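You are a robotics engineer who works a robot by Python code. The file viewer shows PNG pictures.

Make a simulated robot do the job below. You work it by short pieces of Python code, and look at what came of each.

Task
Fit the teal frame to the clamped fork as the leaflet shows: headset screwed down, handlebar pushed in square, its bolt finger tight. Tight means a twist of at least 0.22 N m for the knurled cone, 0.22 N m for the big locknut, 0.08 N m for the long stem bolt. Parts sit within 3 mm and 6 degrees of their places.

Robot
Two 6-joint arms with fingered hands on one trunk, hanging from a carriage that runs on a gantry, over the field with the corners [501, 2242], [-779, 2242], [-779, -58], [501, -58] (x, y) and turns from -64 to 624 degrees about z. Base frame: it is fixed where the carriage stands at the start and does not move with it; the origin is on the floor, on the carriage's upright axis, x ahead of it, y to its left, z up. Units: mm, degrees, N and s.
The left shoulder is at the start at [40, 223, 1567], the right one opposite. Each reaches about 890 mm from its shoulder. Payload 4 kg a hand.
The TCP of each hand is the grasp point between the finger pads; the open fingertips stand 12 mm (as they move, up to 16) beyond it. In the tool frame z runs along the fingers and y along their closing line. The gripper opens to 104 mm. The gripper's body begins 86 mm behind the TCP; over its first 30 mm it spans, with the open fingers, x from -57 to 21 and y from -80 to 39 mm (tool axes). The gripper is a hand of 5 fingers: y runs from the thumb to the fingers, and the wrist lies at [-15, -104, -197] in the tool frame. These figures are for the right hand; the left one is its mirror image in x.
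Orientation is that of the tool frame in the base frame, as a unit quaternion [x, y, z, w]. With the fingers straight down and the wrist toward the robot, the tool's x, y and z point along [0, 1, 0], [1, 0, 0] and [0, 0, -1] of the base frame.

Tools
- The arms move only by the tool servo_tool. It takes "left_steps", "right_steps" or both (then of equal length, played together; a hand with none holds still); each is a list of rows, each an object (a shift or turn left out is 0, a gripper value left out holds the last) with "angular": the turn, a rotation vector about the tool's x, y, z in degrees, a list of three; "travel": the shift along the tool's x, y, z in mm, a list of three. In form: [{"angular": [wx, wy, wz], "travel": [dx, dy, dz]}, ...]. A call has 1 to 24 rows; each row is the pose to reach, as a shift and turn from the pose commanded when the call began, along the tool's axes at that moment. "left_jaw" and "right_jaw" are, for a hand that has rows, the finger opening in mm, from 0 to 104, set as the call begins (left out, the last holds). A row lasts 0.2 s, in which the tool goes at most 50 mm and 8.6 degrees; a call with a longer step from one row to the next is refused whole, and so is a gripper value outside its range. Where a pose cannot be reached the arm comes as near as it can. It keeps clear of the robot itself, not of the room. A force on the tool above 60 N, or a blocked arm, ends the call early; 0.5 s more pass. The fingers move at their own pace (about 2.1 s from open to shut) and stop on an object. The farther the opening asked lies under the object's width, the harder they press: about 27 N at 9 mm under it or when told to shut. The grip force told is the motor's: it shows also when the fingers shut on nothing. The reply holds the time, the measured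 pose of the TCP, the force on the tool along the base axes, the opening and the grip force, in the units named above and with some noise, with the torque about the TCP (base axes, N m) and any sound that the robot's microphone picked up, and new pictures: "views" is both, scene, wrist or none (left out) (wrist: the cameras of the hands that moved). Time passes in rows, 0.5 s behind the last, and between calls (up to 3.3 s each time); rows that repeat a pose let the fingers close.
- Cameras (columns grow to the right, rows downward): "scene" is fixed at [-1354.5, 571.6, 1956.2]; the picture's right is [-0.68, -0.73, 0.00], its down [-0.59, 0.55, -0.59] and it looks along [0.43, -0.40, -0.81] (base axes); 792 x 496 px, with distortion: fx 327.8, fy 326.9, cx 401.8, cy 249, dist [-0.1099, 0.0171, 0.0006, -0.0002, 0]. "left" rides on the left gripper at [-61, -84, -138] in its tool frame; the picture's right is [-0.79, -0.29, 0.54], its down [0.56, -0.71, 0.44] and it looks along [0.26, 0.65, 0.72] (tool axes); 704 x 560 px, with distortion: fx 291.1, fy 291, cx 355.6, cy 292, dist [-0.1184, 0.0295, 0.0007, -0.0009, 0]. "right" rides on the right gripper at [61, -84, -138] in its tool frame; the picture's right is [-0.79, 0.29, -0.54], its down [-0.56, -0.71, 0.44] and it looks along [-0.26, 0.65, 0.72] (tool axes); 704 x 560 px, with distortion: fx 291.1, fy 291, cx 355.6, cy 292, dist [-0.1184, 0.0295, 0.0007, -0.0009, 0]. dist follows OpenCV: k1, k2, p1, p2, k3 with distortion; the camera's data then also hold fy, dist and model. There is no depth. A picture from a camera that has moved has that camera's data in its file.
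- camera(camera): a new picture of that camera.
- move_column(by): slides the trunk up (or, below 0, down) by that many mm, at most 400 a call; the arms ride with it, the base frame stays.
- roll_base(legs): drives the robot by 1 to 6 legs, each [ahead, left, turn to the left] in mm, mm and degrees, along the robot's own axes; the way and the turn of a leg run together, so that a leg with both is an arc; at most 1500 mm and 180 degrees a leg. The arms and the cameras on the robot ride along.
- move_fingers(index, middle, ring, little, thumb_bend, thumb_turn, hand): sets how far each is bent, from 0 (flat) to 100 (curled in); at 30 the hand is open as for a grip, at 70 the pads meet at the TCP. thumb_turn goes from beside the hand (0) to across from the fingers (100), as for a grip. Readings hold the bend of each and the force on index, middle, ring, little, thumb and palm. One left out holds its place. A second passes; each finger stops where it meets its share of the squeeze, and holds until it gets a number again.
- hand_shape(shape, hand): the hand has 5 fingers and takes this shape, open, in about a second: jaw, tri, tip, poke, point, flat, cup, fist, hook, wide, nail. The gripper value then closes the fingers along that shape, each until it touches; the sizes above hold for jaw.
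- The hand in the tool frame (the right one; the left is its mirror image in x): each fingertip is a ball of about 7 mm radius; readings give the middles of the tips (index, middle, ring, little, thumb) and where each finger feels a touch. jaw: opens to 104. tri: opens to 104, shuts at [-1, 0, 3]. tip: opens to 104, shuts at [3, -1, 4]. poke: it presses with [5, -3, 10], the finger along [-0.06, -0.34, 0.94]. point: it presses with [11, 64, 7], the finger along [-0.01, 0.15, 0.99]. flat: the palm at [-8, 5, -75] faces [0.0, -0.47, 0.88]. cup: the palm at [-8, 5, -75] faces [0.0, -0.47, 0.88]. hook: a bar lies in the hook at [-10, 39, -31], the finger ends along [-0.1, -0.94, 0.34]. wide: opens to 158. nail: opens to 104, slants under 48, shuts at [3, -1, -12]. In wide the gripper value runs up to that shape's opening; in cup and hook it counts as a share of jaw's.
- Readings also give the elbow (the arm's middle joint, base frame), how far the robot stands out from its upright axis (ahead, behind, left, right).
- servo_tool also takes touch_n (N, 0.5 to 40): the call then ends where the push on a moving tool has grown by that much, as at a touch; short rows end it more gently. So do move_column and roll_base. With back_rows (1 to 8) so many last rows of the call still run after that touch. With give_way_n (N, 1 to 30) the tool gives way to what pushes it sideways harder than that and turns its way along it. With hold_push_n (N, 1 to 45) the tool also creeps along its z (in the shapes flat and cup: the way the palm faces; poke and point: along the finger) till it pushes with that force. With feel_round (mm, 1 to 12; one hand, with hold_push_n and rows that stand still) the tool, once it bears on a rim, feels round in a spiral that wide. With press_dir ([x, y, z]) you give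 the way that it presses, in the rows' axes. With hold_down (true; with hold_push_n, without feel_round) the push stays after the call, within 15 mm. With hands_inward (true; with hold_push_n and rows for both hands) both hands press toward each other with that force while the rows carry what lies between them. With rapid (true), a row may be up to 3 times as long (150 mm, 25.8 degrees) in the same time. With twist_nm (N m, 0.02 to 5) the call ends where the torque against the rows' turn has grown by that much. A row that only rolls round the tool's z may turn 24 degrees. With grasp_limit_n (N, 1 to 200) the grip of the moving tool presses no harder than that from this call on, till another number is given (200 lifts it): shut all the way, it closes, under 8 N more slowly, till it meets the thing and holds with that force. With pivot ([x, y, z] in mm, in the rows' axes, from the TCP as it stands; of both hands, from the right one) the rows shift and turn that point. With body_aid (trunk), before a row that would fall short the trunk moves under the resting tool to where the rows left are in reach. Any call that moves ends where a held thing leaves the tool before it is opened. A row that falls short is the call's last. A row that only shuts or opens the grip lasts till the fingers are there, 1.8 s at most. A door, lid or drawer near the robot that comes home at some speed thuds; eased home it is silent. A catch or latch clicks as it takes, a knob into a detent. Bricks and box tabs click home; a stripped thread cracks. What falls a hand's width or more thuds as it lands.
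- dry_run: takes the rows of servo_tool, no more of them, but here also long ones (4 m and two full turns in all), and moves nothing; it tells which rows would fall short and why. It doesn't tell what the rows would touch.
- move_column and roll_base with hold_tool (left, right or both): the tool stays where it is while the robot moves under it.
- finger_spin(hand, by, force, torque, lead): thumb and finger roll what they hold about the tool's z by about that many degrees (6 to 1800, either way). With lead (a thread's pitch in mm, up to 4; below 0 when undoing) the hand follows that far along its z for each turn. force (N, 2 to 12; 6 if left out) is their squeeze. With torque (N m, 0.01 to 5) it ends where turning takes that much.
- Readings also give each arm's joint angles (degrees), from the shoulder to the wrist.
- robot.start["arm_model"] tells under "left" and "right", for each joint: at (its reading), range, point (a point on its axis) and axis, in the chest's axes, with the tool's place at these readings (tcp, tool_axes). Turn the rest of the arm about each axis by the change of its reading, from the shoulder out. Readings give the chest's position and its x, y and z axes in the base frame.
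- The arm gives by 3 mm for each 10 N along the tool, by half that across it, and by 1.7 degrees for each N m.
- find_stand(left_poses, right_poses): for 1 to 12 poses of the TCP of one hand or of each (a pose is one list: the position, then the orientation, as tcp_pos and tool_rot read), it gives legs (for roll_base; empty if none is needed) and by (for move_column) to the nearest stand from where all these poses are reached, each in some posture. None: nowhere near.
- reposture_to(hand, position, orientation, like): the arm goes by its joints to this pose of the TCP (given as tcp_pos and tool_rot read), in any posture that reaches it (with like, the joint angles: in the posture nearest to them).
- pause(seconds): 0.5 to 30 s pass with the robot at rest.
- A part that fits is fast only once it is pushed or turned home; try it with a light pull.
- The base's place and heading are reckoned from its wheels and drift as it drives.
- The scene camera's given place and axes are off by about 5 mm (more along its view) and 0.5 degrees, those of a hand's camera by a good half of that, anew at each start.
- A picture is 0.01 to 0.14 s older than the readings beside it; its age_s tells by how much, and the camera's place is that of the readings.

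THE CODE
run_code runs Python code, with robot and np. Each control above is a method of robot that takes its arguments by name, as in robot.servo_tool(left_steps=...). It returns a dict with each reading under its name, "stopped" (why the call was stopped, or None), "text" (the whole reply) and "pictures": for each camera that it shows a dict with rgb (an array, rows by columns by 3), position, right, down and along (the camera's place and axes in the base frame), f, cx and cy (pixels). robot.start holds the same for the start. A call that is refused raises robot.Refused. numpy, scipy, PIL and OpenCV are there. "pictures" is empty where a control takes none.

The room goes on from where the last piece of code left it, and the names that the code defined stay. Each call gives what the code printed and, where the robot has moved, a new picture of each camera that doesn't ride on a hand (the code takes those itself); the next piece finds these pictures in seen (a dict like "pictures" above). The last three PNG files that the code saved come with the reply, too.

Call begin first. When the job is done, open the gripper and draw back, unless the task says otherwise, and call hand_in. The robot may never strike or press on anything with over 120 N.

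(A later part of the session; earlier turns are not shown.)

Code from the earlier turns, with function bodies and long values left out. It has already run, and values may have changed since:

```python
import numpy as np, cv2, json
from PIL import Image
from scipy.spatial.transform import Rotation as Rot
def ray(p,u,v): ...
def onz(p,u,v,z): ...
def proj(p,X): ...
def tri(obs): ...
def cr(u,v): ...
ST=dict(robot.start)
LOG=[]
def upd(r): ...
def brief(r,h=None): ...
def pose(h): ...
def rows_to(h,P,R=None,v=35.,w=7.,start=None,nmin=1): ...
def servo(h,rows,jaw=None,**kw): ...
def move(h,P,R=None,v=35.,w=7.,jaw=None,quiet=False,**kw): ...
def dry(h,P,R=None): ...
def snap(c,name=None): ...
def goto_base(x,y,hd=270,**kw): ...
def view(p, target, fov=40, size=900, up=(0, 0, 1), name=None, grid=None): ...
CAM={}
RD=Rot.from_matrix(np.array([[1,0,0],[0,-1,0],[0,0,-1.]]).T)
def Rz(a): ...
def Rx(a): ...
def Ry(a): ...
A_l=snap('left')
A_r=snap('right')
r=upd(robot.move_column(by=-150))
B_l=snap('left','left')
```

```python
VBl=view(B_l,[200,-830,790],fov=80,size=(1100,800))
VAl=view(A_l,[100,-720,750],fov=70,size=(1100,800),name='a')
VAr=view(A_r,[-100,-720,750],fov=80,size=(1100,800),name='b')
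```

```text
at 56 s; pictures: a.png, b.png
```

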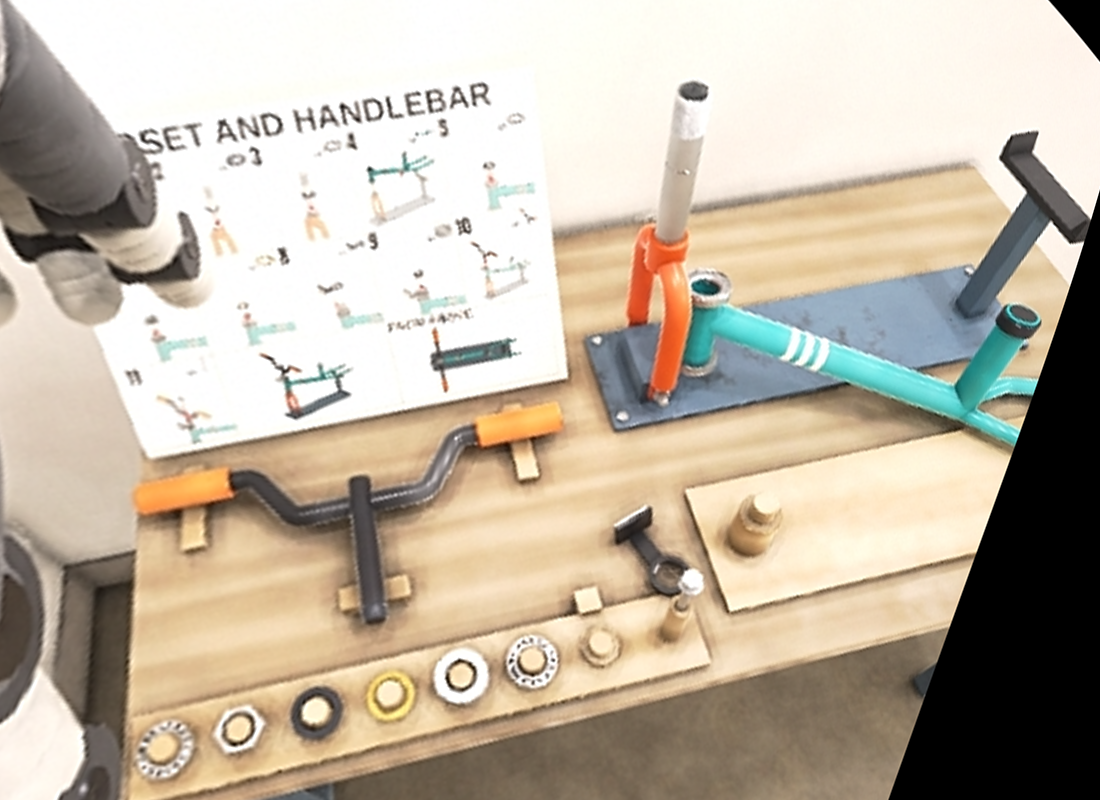

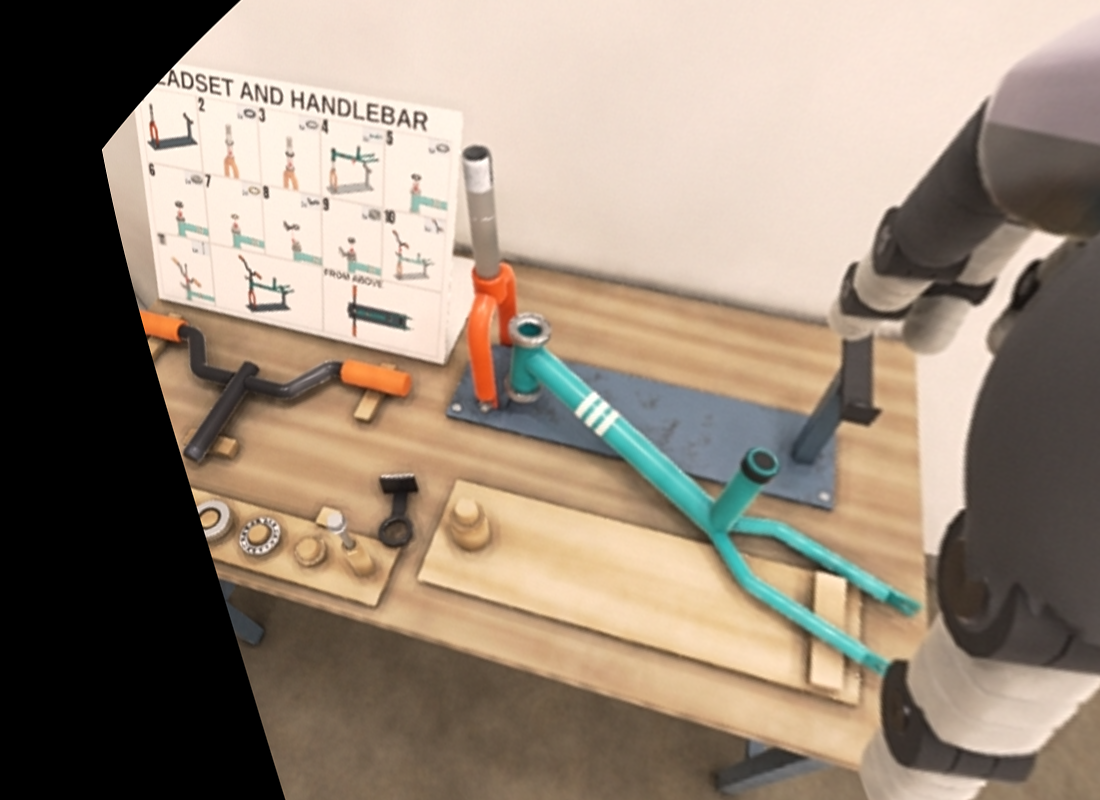

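```python
pts={'leaf BR':[(VAl,567,378),(VAr,444,362),(VBl,717,540)],
'leaf BL':[(VAl,146,458),(VAr,159,298)],
'R of bar':[(VAl,480,94),(VAr,420,120),(VBl,668,174)],
'5':[(VAl,443,129),(VAr,390,138),(VBl,620,209)],
'steerer':[(VAl,693,91),(VAr,476,153)],
'headtube':[(VAl,710,286),(VAr,530,329)],
'seat':[(VAl,1019,318),(VAr,761,462)],
'peg':[(VAl,763,502),(VAr,466,508)],
'bolt':[(VAl,692,579),(VAr,335,521)],
'plate screw FL':[(VAl,623,415),(VAr,457,408),(VBl,786,605)],
'board corner':[(VAl,728,611),(VAr,418,580)],
'board corner2':[(VAl,686,488),(VAr,457,480),(VBl,878,735)],
'bearing peg':[(VAl,533,657),(VAr,258,533)],
'empty peg':[(VAl,602,642),(VAr,309,546)],
'rack corner':[(VAl,710,663),(VAr,377,604)],
'bracket ring':[(VAl,668,574),(VAr,396,530)],
}
for k,o in pts.items(): print(k,*tri(o))
```

```text
leaf BR [  62.  -795.   665.5] [1.8, 0.9, 1.2]
leaf BL [ 492.7 -801.9  653.8] [3.3, 3.3]
R of bar [ 111.6 -939.5  911.9] [2.5, 5.2, 3.3]
5 [ 147.3 -928.5  889.9] [2.4, 5.0, 2.6]
steerer [ -18.5 -784.1  998.7] [3.6, 3.6]
headtube [ -63.6 -773.7  797.6] [2.5, 2.5]
seat [-316.5 -675.8  799.5] [1.3, 1.3]
peg [ -53.7 -583.2  737.5] [2.1, 2.1]
bolt [  40.7 -517.   789.3] [0.8, 0.8]
plate screw FL [  20.2 -733.6  668.7] [3.0, 2.9, 0.2]
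board corner [ -14.5 -522.1  663.4] [1.4, 1.4]
board corner2 [ -14.7 -640.2  670.6] [2.8, 2.3, 0.6]
bearing peg [ 161.3 -517.3  683. ] [1.2, 1.2]
empty peg [ 102.7 -517.6  683. ] [0.2, 0.2]
rack corner [  16.  -485.4  663.7] [0.6, 0.6]
bracket ring [  27.7 -564.8  669.4] [1.1, 1.1]
at 56 s; pictures: none, as the robot has not moved
```

```python
r=upd(robot.hand_shape(shape='fist',hand='left'))
r=upd(robot.move_column(by=-120)); brief(r)
Ln=np.array([0,0.866,0.5]); Lu=np.array([0,-0.5,0.866]); L0=np.array([277,-797,662.])
def flat(p,name,x0=500,x1=55,h0=320,h1=-5,s=2.6):
    xs=np.arange(x0,x1,-1/s); hs=np.arange(h0,h1,-1/s)
    X,Hh=np.meshgrid(xs,hs)
    P=np.stack([X,L0[1]+Hh*Lu[1],L0[2]+Hh*Lu[2]],-1).reshape(-1,3)
    uv=proj(p,P).reshape(X.shape+(2,)).astype('f4')
    img=cv2.remap(p['rgb'],uv[...,0],uv[...,1],cv2.INTER_CUBIC); Image.fromarray(img).save(name+'.png'); return img
R=Rz(15)*RD
move('left',[290,-680,840],R)
C_l=snap('left','left'); flat(C_l,'a'); print(ST['left_elbow'],ST['stands out'],ST['left_joint angles'])
```

```text
t=60.1 stop=None
 left: pos=[258.9, -556.1, 861.5] F=[-0.7, -0.1, 0.5] T=[0.0, 0.01, -0.01] gap=0.1 g=0.0 ff=[0.0, 0.0, 0.1, 0.1, 0.1, 0.0]
 right: pos=[-269.6, -426.2, 927.1] F=[0.2, -0.3, 0.5] T=[-0.05, 0.02, 0.0] gap=103.8 g=0.1 ff=[0.1, 0.0, 0.0, 0.0, 0.0, 0.0]
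left at [ 291.6 -679.6  839.4] err 1.8mm 0.2deg F=[-0.4, 0.7, 0.8] gap=0.1 stop=None
[213.9, -265.2, 1043.0] [699.0, 94.0, 366.0, 322.0] [31.1, 0.3, 0.0, 61.3, -10.1, -56.7, 17.5]
at 61 s; pictures: scene, left.png, a.png
```

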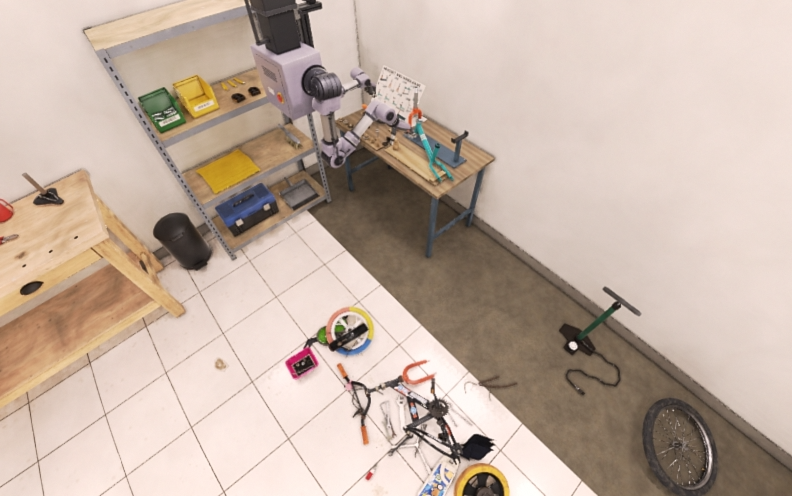

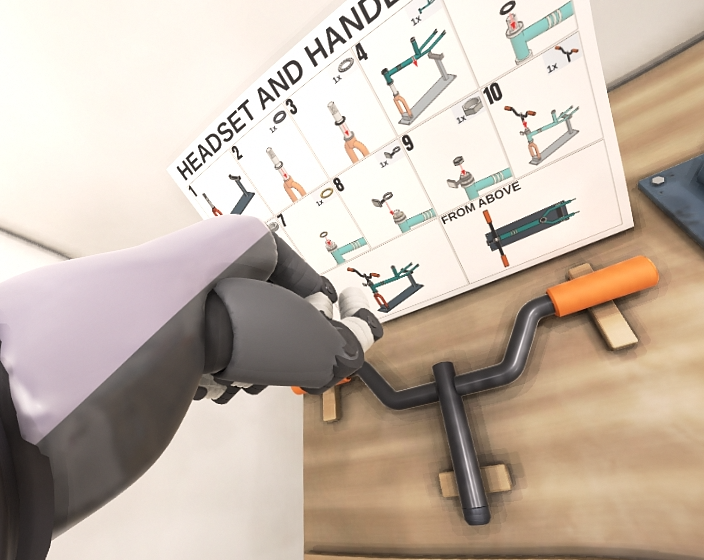

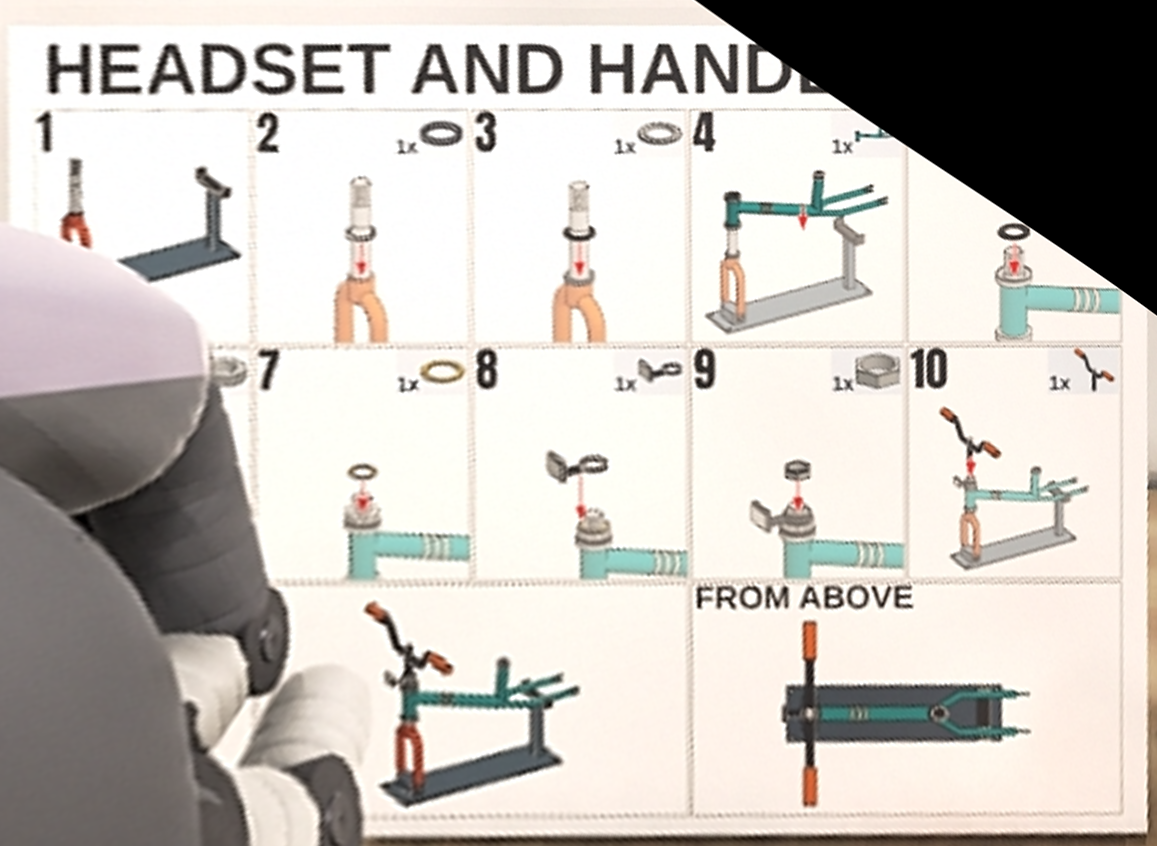

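```python
goto_base(0,-56,hd=-90)
r=upd(robot.move_column(by=-60)); brief(r)
R=Rz(20)*RD
move('left',[400,-760,800],R)
D1=snap('left'); flat(D1,'a',x0=500,x1=230,h0=290,h1=-5,s=4)
print(ST['left_elbow'],ST['stands out'],ST['left_joint angles'])
move('left',[290,-790,820],R)
D2=snap('left'); flat(D2,'b',x0=330,x1=55,h0=290,h1=-5,s=4);
print(ST['left_elbow'],ST['stands out'],ST['left_joint angles'])
```

```text
base [2.8, -52.9, -90.0] None [-0.3, -57.0, 1322.3]
t=63.9 stop=None
 left: pos=[297.4, -716.3, 779.8] F=[0.2, -0.6, 0.1] T=[-0.01, 0.0, -0.01] gap=0.1 g=0.1 ff=[0.1, 0.0, 0.0, 0.0, 0.0, 0.0]
 right: pos=[-261.2, -459.6, 869.0] F=[-0.7, 0.0, 0.0] T=[0.02, -0.04, -0.02] gap=103.8 g=0.0 ff=[0.1, 0.0, 0.0, 0.0, 0.1, 0.0]
left at [ 400.6 -759.5  800.3] err 0.8mm 0.2deg F=[-0.2, 0.9, 0.2] gap=0.1 stop=None
[276.5, -358.5, 1047.6] [744.0, 94.0, 469.0, 323.0] [45.2, 9.3, 0.0, 39.2, -3.6, -48.9, 17.0]
left at [ 289.1 -789.3  819.3] err 1.3mm 0.4deg F=[-0.1, 1.0, 0.1] gap=0.1 stop=None
[212.5, -380.4, 1063.0] [775.0, 94.0, 358.0, 322.0] [49.7, -1.3, 0.0, 33.8, -17.9, -49.7, 28.6]
at 66 s; pictures: scene, a.png, b.png
```

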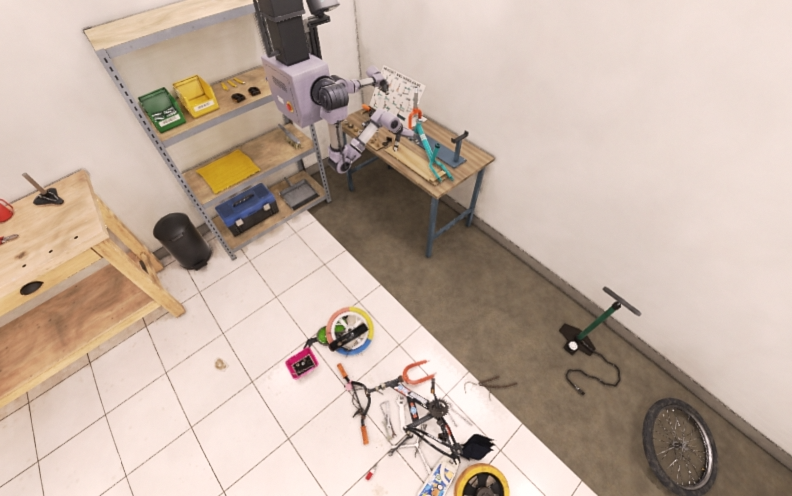

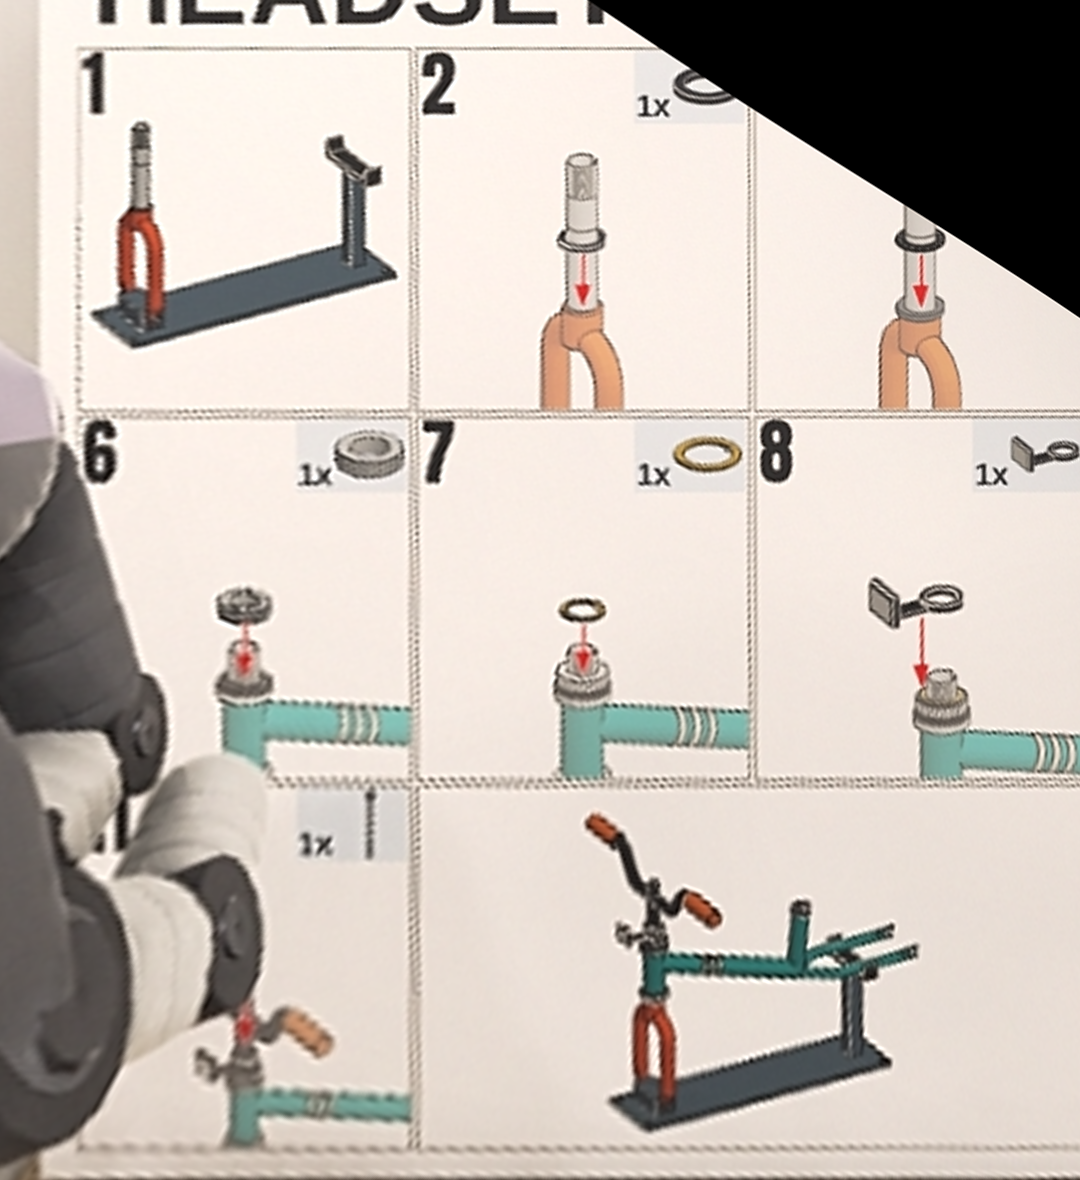

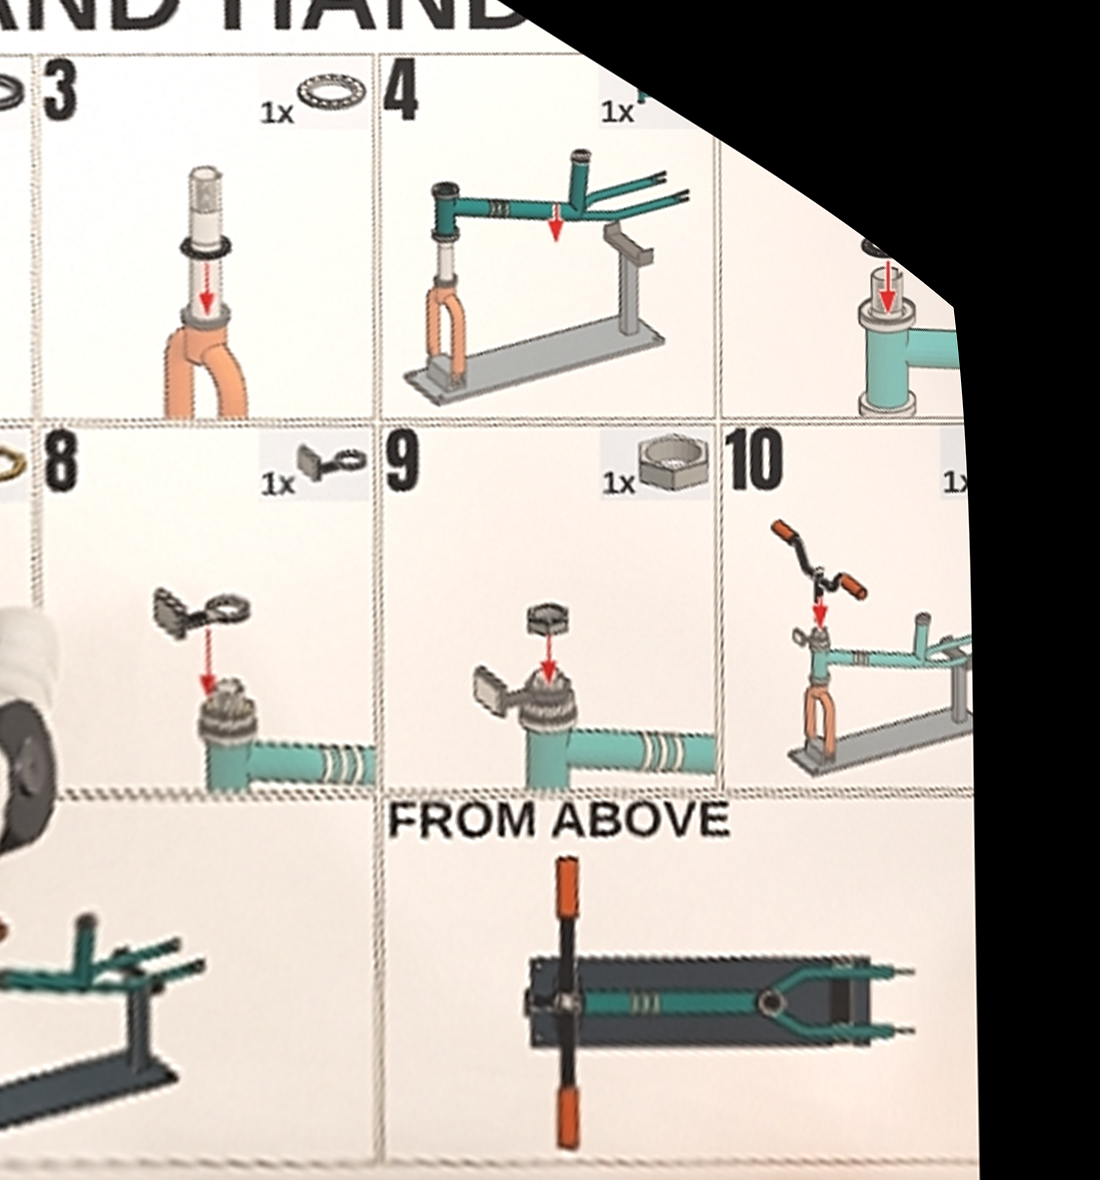

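```python
move('left',[220,-780,860],Rz(0)*RD)
D3=snap('left'); flat(D3,'a',x0=250,x1=55,h0=290,h1=85,s=5)
move('left',[300,-740,830],Rz(20)*RD)
move('left',[440,-740,780],Rz(35)*RD)
D4=snap('left'); flat(D4,'b',x0=500,x1=300,h0=200,h1=-5,s=5);
print(ST['left_elbow'],ST['stands out'],ST['left_joint angles'])
move('left',[330,-560,800],Rz(0)*RD)
D5=snap('left','left')
```

```text
left at [ 220.9 -779.6  860.5] err 1.1mm 0.2deg F=[0.3, 1.8, -0.7] gap=0.1 stop=None
left at [ 299.4 -741.1  829.7] err 1.3mm 0.4deg F=[-1.3, 0.8, -0.2] gap=0.1 stop=None
left at [ 440.1 -739.7  783.8] err 3.8mm 0.6deg F=[-0.9, 0.5, -0.1] gap=0.1 stop=None
[285.6, -354.4, 1041.7] [724.0, 94.0, 507.0, 323.0] [43.9, 10.7, 0.0, 35.8, -13.4, -47.9, 35.7]
left at [ 329.1 -559.8  795.9] err 4.2mm 0.3deg F=[0.3, 0.0, -0.1] gap=0.1 stop=None
at 72 s; pictures: scene, a.png, b.png, left.png
```

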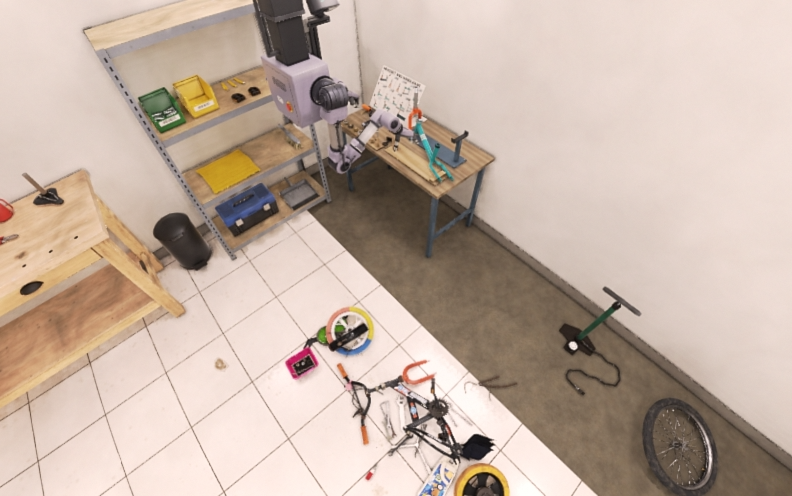

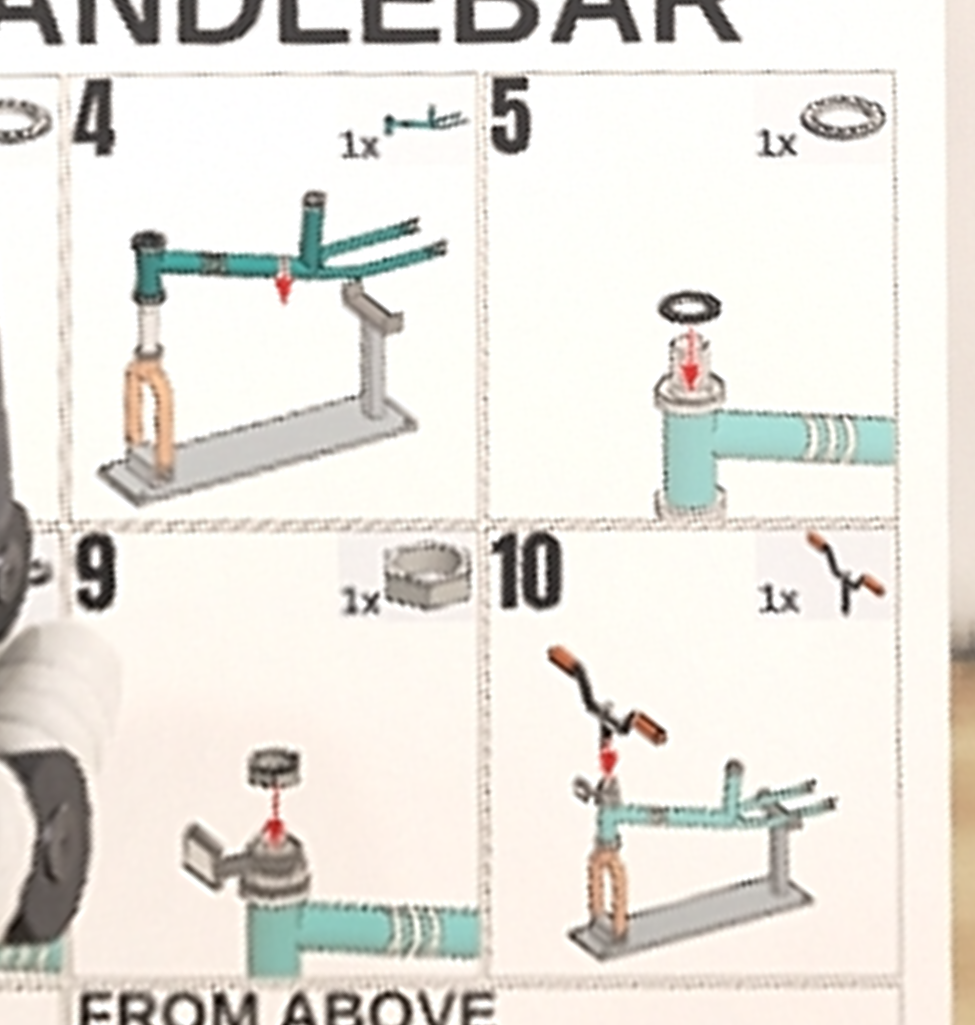

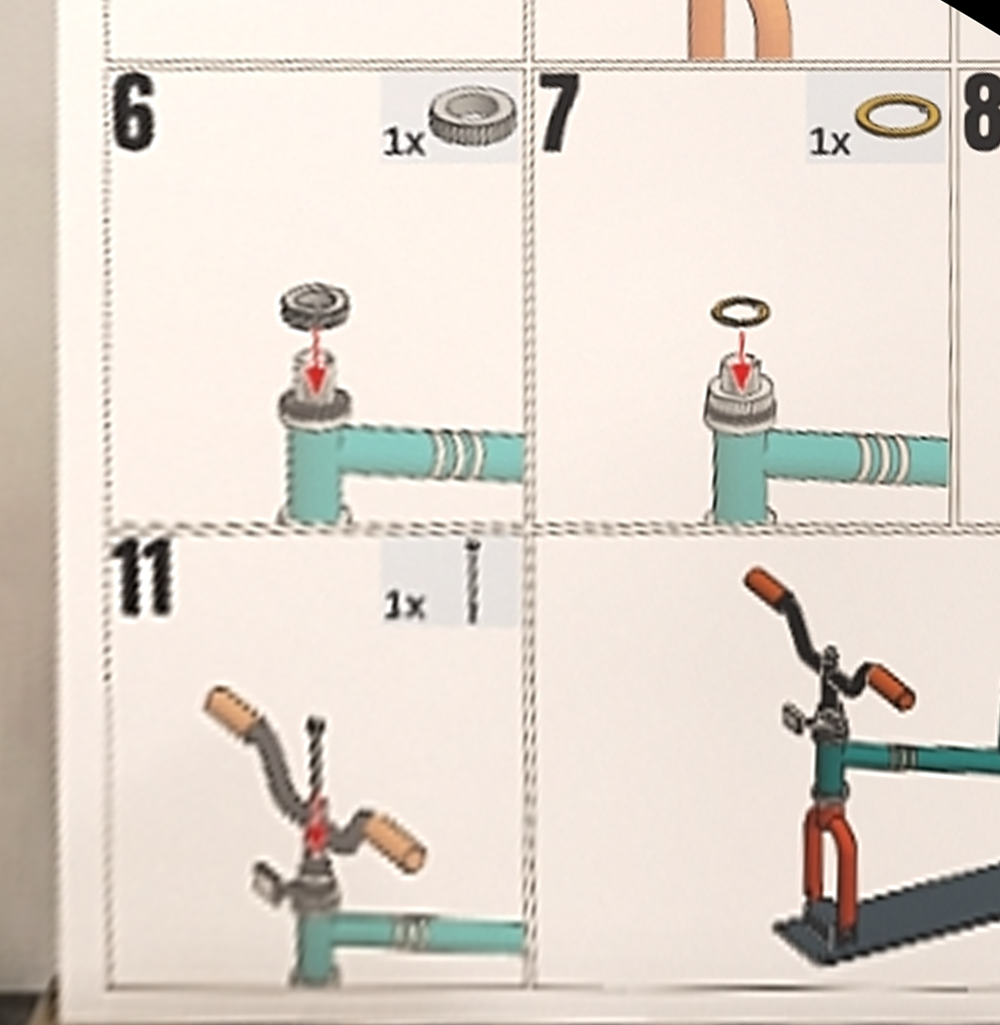

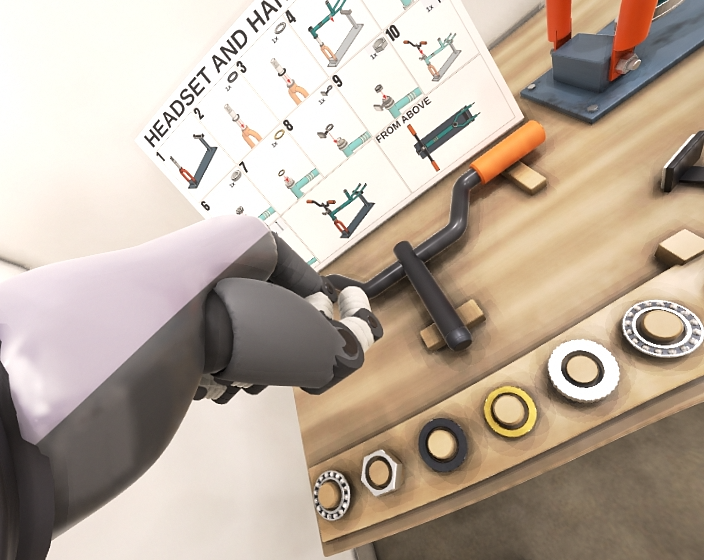

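```python
from scipy.optimize import least_squares
AM=robot.start['arm_model']
def chest():
    return np.array(ST['chest position'],float), np.array(ST['chest axes'],float).T
def fk(h,q,ch=None,pts=False):
    m=AM[h]; Rm=np.eye(3); t=np.zeros(3); P=[]
    for i in range(7):
        a=np.array(m['axis'][i],float); p=np.array(m['point'][i],float)
        P.append(Rm@p+t)
        if np.linalg.norm(a)<.5: continue
        Ri=Rot.from_rotvec(a/np.linalg.norm(a)*np.radians(q[i]-m['at'][i])).as_matrix()
        t=Rm@(p-Ri@p)+t; Rm=Rm@Ri
    c,C=ch if ch is not None else chest()
    pos=C@(Rm@np.array(m['tcp'])+t)+c; R=Rot.from_matrix(C@Rm@np.array(m['tool_axes']).T)
    if pts: return pos,R,[C@p+c for p in P]
    return pos,R
IDX=[0,1,3,4,5,6]
def ik(h,P,R,q0=None,ch=None):
    q0=np.array(q0 if q0 is not None else ST[h+'_joint angles'],float)
    rg=np.array(AM[h]['range'])[IDX]
    def f(x):
        q=np.zeros(7);q[IDX]=x;p,Rr=fk(h,q,ch)
        return np.r_[p-np.array(P),200*(Rr.inv()*R).as_rotvec()]
    s=least_squares(f,np.clip(q0[IDX],rg[:,0]+1.01,rg[:,1]-1.01),bounds=(rg[:,0]+1,rg[:,1]-1),max_nfev=60)
    q=np.zeros(7);q[IDX]=s.x
    return q,float(np.linalg.norm(s.fun))
def chest_at(z=None,x=None,y=None,hd=None):
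    c,C=chest(); c=c.copy()
    if z is not None:c[2]=z
    if x is not None:c[0]=x
    if y is not None:c[1]=y
    if hd is not None:C=Rz(hd).as_matrix()
    return c,C
for h in('left','right'):
    print(fk(h,ST[h+'_joint angles'])[0],ST[h+'_tcp_pos'])
print(ST['chest position'])
VL=[D1,D2,D3,D4,D5]
def shot(h,P,R,lst,**kw):
    q,e=ik(h,P,R)
    if e>3: print('unreachable',P,e,q); return
    move(h,P,R,quiet=True,**kw); upd(robot.pause(seconds=0.5)); p=snap(h); p['tcp']=pose(h); lst.append(p); return p
shot('left',[400,-560,770],Rz(0)*RD,VL)
shot('left',[330,-560,760],Rz(-25)*RD,VL)
shot('left',[250,-560,760],Rz(10)*RD,VL)
shot('left',[180,-600,800],Rz(-30)*RD,VL)
shot('left',[200,-600,850],Rz(40)*RD,VL)
shot('left',[250,-560,860],Rx(-25)*RD,VL)
shot('left',[250,-600,860],Rx(20)*RD,VL)
shot('left',[250,-620,880],Ry(25)*RD,VL)
shot('left',[250,-620,880],Ry(-25)*RD,VL)
Image.fromarray(np.vstack([np.hstack([VL[5]['rgb'],VL[6]['rgb']]),np.hstack([VL[7]['rgb'],VL[8]['rgb']])])).save('a.png')
```

```text
[ 329.2 -562.   796.1] [329.1, -559.8, 795.9]
[-261.6 -460.3  867.3] [-261.7, -458.7, 868.1]
[0.1, -58.2, 1261.9]
left at [ 186.6 -600.2  815.3] err 37.2mm 50.2deg F=[0.7, 0.3, 0.4] gap=0.1 stop=None
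left at [ 252.8 -561.3  857.3] err 4.1mm 0.4deg F=[1.1, 0.5, -0.1] gap=0.1 stop=None
left at [ 250.5 -619.6  881.3] err 1.4mm 11.3deg F=[-0.1, 0.0, 0.9] gap=0.1 stop=None
at 91 s; pictures: scene, a.png
```

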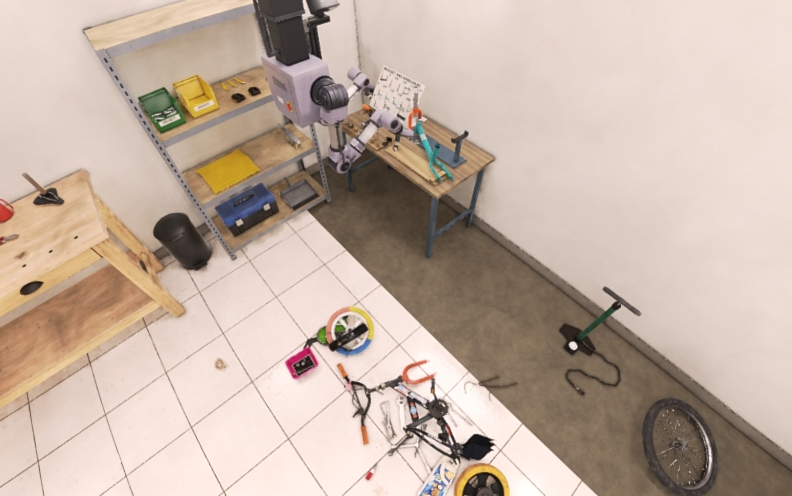

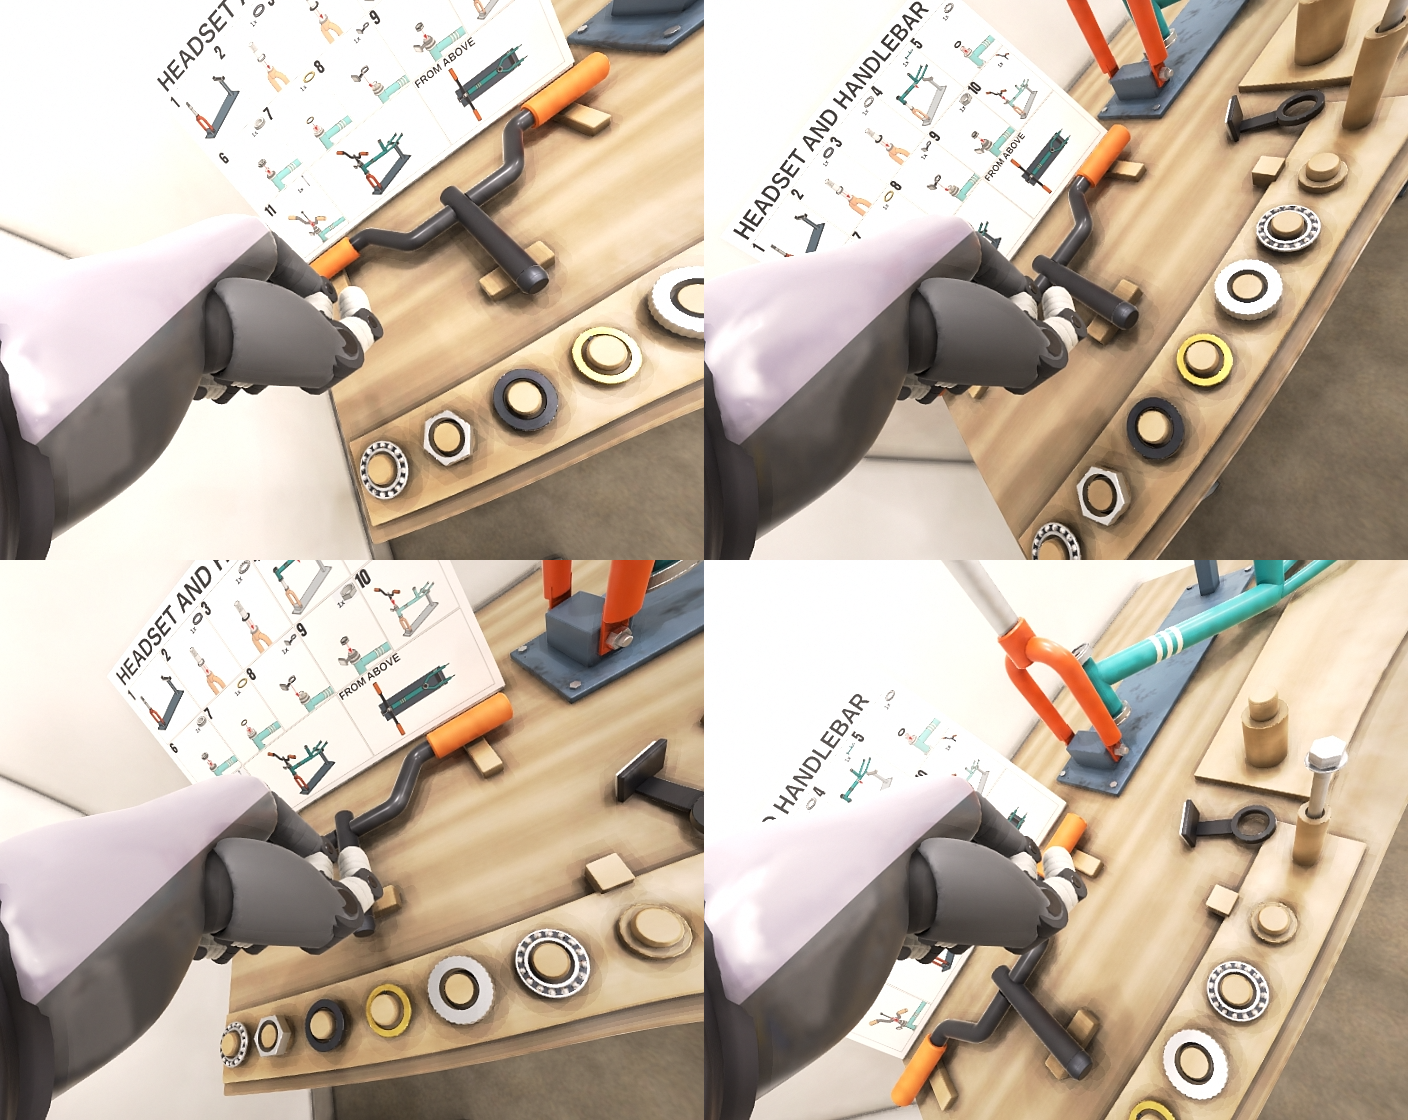

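```python
for t in LOG[-20:]:
    ls=[l for l in t.split('\n') if not l.startswith(('right_','left_','clock','trunk','robot x','stands','chest'))]
    ja=[l for l in t.split('\n') if l.startswith('left_joint')]
    if ls: print(ls,ja)
def extra(r): 
    return [l for l in r['text'].split('\n') if not l.startswith(('right_','left_','clock','trunk','robot x','stands','chest'))]
def move(h,P,R=None,v=35.,w=7.,jaw=None,quiet=False,settle=1,**kw):
    if R is None: R=pose(h)[1]
    for it in range(12):
        rows=rows_to(h,P,R,v,w)
        last=len(rows)<=24-settle
        rows=rows[:24-settle]; rows+= [rows[-1]]*settle
        r=servo(h,rows,jaw=jaw,**kw)
        if r['stopped'] or last: break
    p,Rr=pose(h)
    e=np.linalg.norm(p-np.array(P)); ea=np.degrees((Rr.inv()*R).magnitude())
    if not quiet or r['stopped'] or e>4 or ea>2 or extra(r):
        print(f"{h} at {p} err {e:.1f}mm {ea:.1f}deg F={r[h+'_ft_force']} gap={r[h+'_finger_gap']} stop={r['stopped']}",extra(r))
    return r
move('left',[280,-520,900],RD)
r=upd(robot.hand_shape(shape='fist',hand='right'))
VR=[]
shot('right',[-200,-560,900],RD,VR)
shot('right',[-120,-600,900],Rz(25)*RD,VR)
shot('right',[-100,-560,860],Rz(40)*RD,VR)
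shot('right',[-40,-600,880],Rz(10)*RD,VR)
shot('right',[-140,-600,900],Rz(-20)*RD,VR)
shot('right',[-140,-600,900],Rz(20)*Rx(15)*RD,VR)
shot('right',[-140,-560,900],Rz(20)*Rx(-20)*RD,VR)
shot('right',[-140,-600,900],Rz(20)*Ry(20)*RD,VR)
shot('right',[-140,-600,900],Rz(20)*Ry(-20)*RD,VR)
Image.fromarray(np.vstack([np.hstack([VR[0]['rgb'],VR[1]['rgb']]),np.hstack([VR[2]['rgb'],VR[3]['rgb']])])).save('a.png')
```

```text
["left joints allow a turn about the tool's z of: [40.0, -20.0]"] ['left_joint angles: [43.9, 10.7, 0.0, 35.8, -13.4, -47.9, 35.7]']
["left joints allow a turn about the tool's z of: [110.0, -130.0]"] ['left_joint angles: [3.7, 11.5, 0.0, 103.9, 10.0, -70.3, 3.3]']
["left joints allow a turn about the tool's z of: [120.0, -170.0]"] ['left_joint angles: [3.2, 22.7, 0.0, 96.0, 21.3, -61.9, 3.1]']
["left joints allow a turn about the tool's z of: [140.0, -200.0]"] ['left_joint angles: [5.0, 18.1, 0.0, 97.0, 32.5, -67.3, -24.2]']
["left joints allow a turn about the tool's z of: [130.0, -20.0]"] ['left_joint angles: [3.0, -6.6, 0.0, 97.8, -12.4, -64.3, 10.3]']
["left joints allow a turn about the tool's z of: [130.0, -10.0]"] ['left_joint angles: [14.1, -5.9, 0.0, 95.9, 11.9, -77.7, -29.6]']
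["left hand out of reach, approached as far as the arm can: row 4 (row 4: the arm would meet the robot's body; short by 5.0 mm and 6.0 degrees)", "left joints allow a turn about the tool's z of: [110.0, 0.0]"] ['left_joint angles: [12.4, -10.9, 0.0, 98.2, -4.0, -74.2, -11.4]']
["left joints allow a turn about the tool's z of: [120.0, -10.0]"] ['left_joint angles: [-7.0, -4.1, 0.0, 117.3, -1.9, -48.5, -2.9]']
["left joints allow a turn about the tool's z of: [80.0, -90.0]"] ['left_joint angles: [26.7, -3.3, 0.0, 90.0, -3.4, -99.4, 0.1]']
["left joints allow a turn about the tool's z of: [110.0, -90.0]"] ['left_joint angles: [15.7, 12.7, 0.0, 103.2, 31.6, -78.7, 14.9]']
["left hand out of reach, approached as far as the arm can: row 7 (row 7: the arm would meet the robot's body; short by 0.0 mm and 5.0 degrees)", "left joints allow a turn about the tool's z of: [90.0, 0.0]"] ['left_joint angles: [18.5, -11.6, 0.0, 98.7, -22.4, -79.3, -7.7]']
left at [ 279.9 -517.8  899.5] err 2.3mm 0.4deg F=[-0.6, -0.9, -0.2] gap=0.1 stop=None ["left joints allow a turn about the tool's z of: [90.0, -30.0]"]
right at [-233.  -506.9  883.1] err 64.8mm 0.2deg F=[0.1, 0.0, -0.3] gap=0.0 stop=None ["right hand out of reach, approached as far as the arm can: row 3 (row 3: the arm would meet the robot's body; short by 32.0 mm and 0.0 degrees)", "right joints allow a turn about the tool's z of: [0.0, -90.0]"]
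right at [-229.4 -510.   883.3] err 142.6mm 24.7deg F=[0.1, 0.2, -0.1] gap=0.0 stop=None ["right hand out of reach, approached as far as the arm can: row 1 (row 1: the arm would meet the robot's body; short by 26.0 mm and 5.0 degrees)", "right joints allow a turn about the tool's z of: [0.0, -90.0]"]
right at [-229.7 -509.8  883.3] err 141.0mm 39.7deg F=[-0.5, -0.3, -0.1] gap=0.0 stop=None ["right hand out of reach, approached as far as the arm can: row 1 (row 1: the arm would meet the robot's body; short by 23.0 mm and 7.0 degrees)", "right joints allow a turn about the tool's z of: [0.0, -90.0]"]
unreachable [-40, -600, 880] 60.36261611112987 [ 21.1 -22.    0.   95.   -3.5 -84.1 -11. ]
unreachable [-140, -600, 900] 33.66477559880365 [ 20.3 -22.    0.   98.7 -27.4 -85.4  14.3]
right at [-229.8 -509.7  883.2] err 128.5mm 24.7deg F=[-0.3, 0.2, -0.3] gap=0.0 stop=None ["right hand out of reach, approached as far as the arm can: row 1 (row 1: the arm would meet the robot's body; short by 32.0 mm and 6.0 degrees)", "right joints allow a turn about the tool's z of: [0.0, -90.0]"]
right at [-229.7 -509.7  883.3] err 104.2mm 27.9deg F=[0.4, -0.3, 0.0] gap=0.0 stop=None ["right hand out of reach, approached as far as the arm can: row 1 (row 1: the arm would meet the robot's body; short by 26.0 mm and 7.0 degrees)", "right joints allow a turn about the tool's z of: [0.0, -90.0]"]
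unreachable [-140, -600, 900] 34.93516872561229 [ 17.6 -22.    0.  103.6 -16.9 -81.6 -32.4]
right at [-141.4 -600.7  901.3] err 2.0mm 0.3deg F=[-0.2, 0.2, 0.6] gap=0.0 stop=None ["right joints allow a turn about the tool's z of: [10.0, -80.0]"]
at 101 s; pictures: scene, a.png
```

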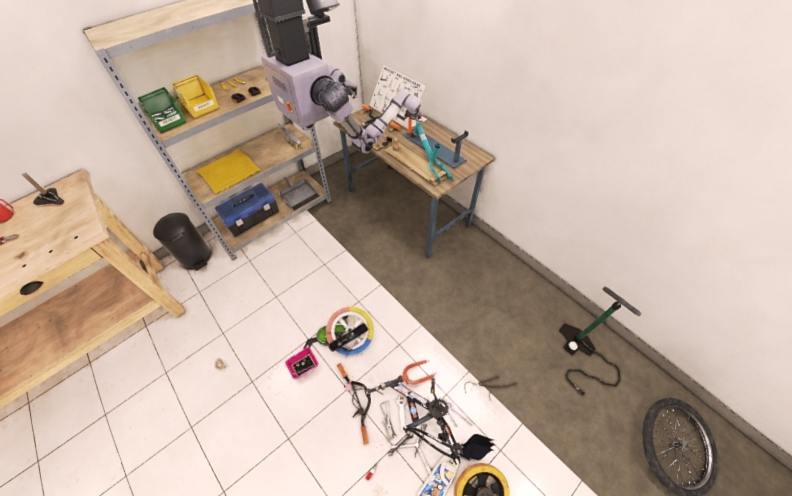

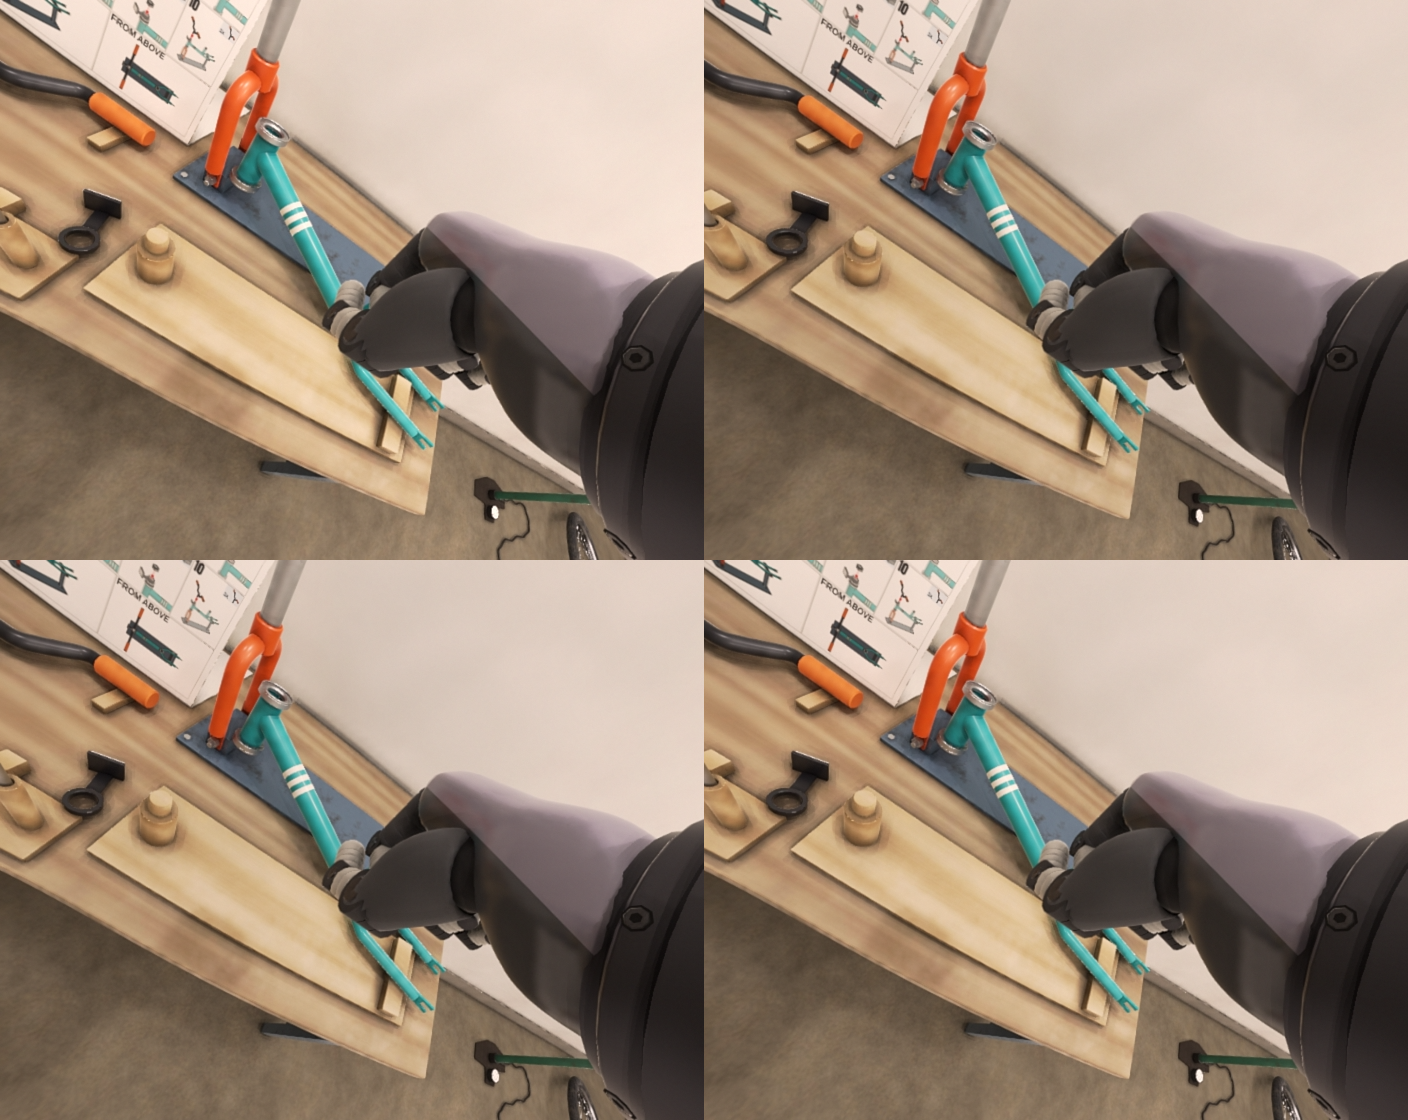

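```python
def extra(r): 
    return [l for l in r['text'].split('\n') if not l.startswith(('right_','left_','clock','trunk','robot x','stands','chest')) and 'joints allow' not in l]
def shot(h,P,R,lst,**kw):
    q,e=ik(h,P,R)
    if e>3 or q[1]<-5: print('unreachable',P,e,q); return
    move(h,P,R,quiet=True,settle=2,**kw); p=snap(h); p['tcp']=pose(h); lst.append(p); return p
VR=[VR[0],VR[-1]]
shot('right',[-120,-620,900],Rz(55)*RD,VR)
shot('right',[-100,-600,900],Rz(80)*RD,VR)
shot('right',[-60,-620,900],Rz(60)*Ry(-25)*RD,VR)
shot('right',[-60,-620,900],Ry(-30)*Rz(40)*RD,VR)
shot('right',[-20,-620,880],Ry(-40)*Rz(50)*RD,VR)
shot('right',[-160,-600,930],Rz(50)*Rx(-25)*RD,VR)
shot('right',[-180,-580,930],Rz(60)*Rx(20)*RD,VR)
shot('right',[-200,-560,930],Rz(20)*RD,VR)
print(len(VR))
ims=[p['rgb'] for p in VR[2:]]
while len(ims)%3: ims.append(ims[0]*0)
Image.fromarray(np.vstack([np.hstack(ims[i:i+3]) for i in range(0,len(ims),3)])).resize((1400,int(1400/3/704*560*len(ims)/3))).save('a.png')
```

```text
unreachable [-120, -620, 900] 7.307434286573346e-13 [ 27.9 -10.9   0.   95.9  19.  -99.5 -44.7]
unreachable [-100, -600, 900] 2.585581173613121e-13 [  31.4  -10.6    0.    91.4   28.5 -110.3  -62.3]
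unreachable [-60, -620, 900] 2.434207782369838e-13 [  39.5   -8.6    0.    73.8   38.1 -104.6  -33.5]
unreachable [-60, -620, 900] 1.1257216783200709e-12 [ 20.   -6.9   0.   98.8  41.5 -81.4 -23.5]
unreachable [-20, -620, 880] 1.5517580979761548e-12 [ 20.2  -5.6   0.   89.4  58.3 -75.1 -37.1]
unreachable [-180, -580, 930] 19.30670646180544 [  31.3  -13.2    0.    95.8    1.  -114.   -53.3]
unreachable [-200, -560, 930] 1.664822772536786e-13 [  16.2   -9.2    0.   118.8    3.3 -100.1  -18.8]
3
at 103 s; pictures: scene, a.png
```

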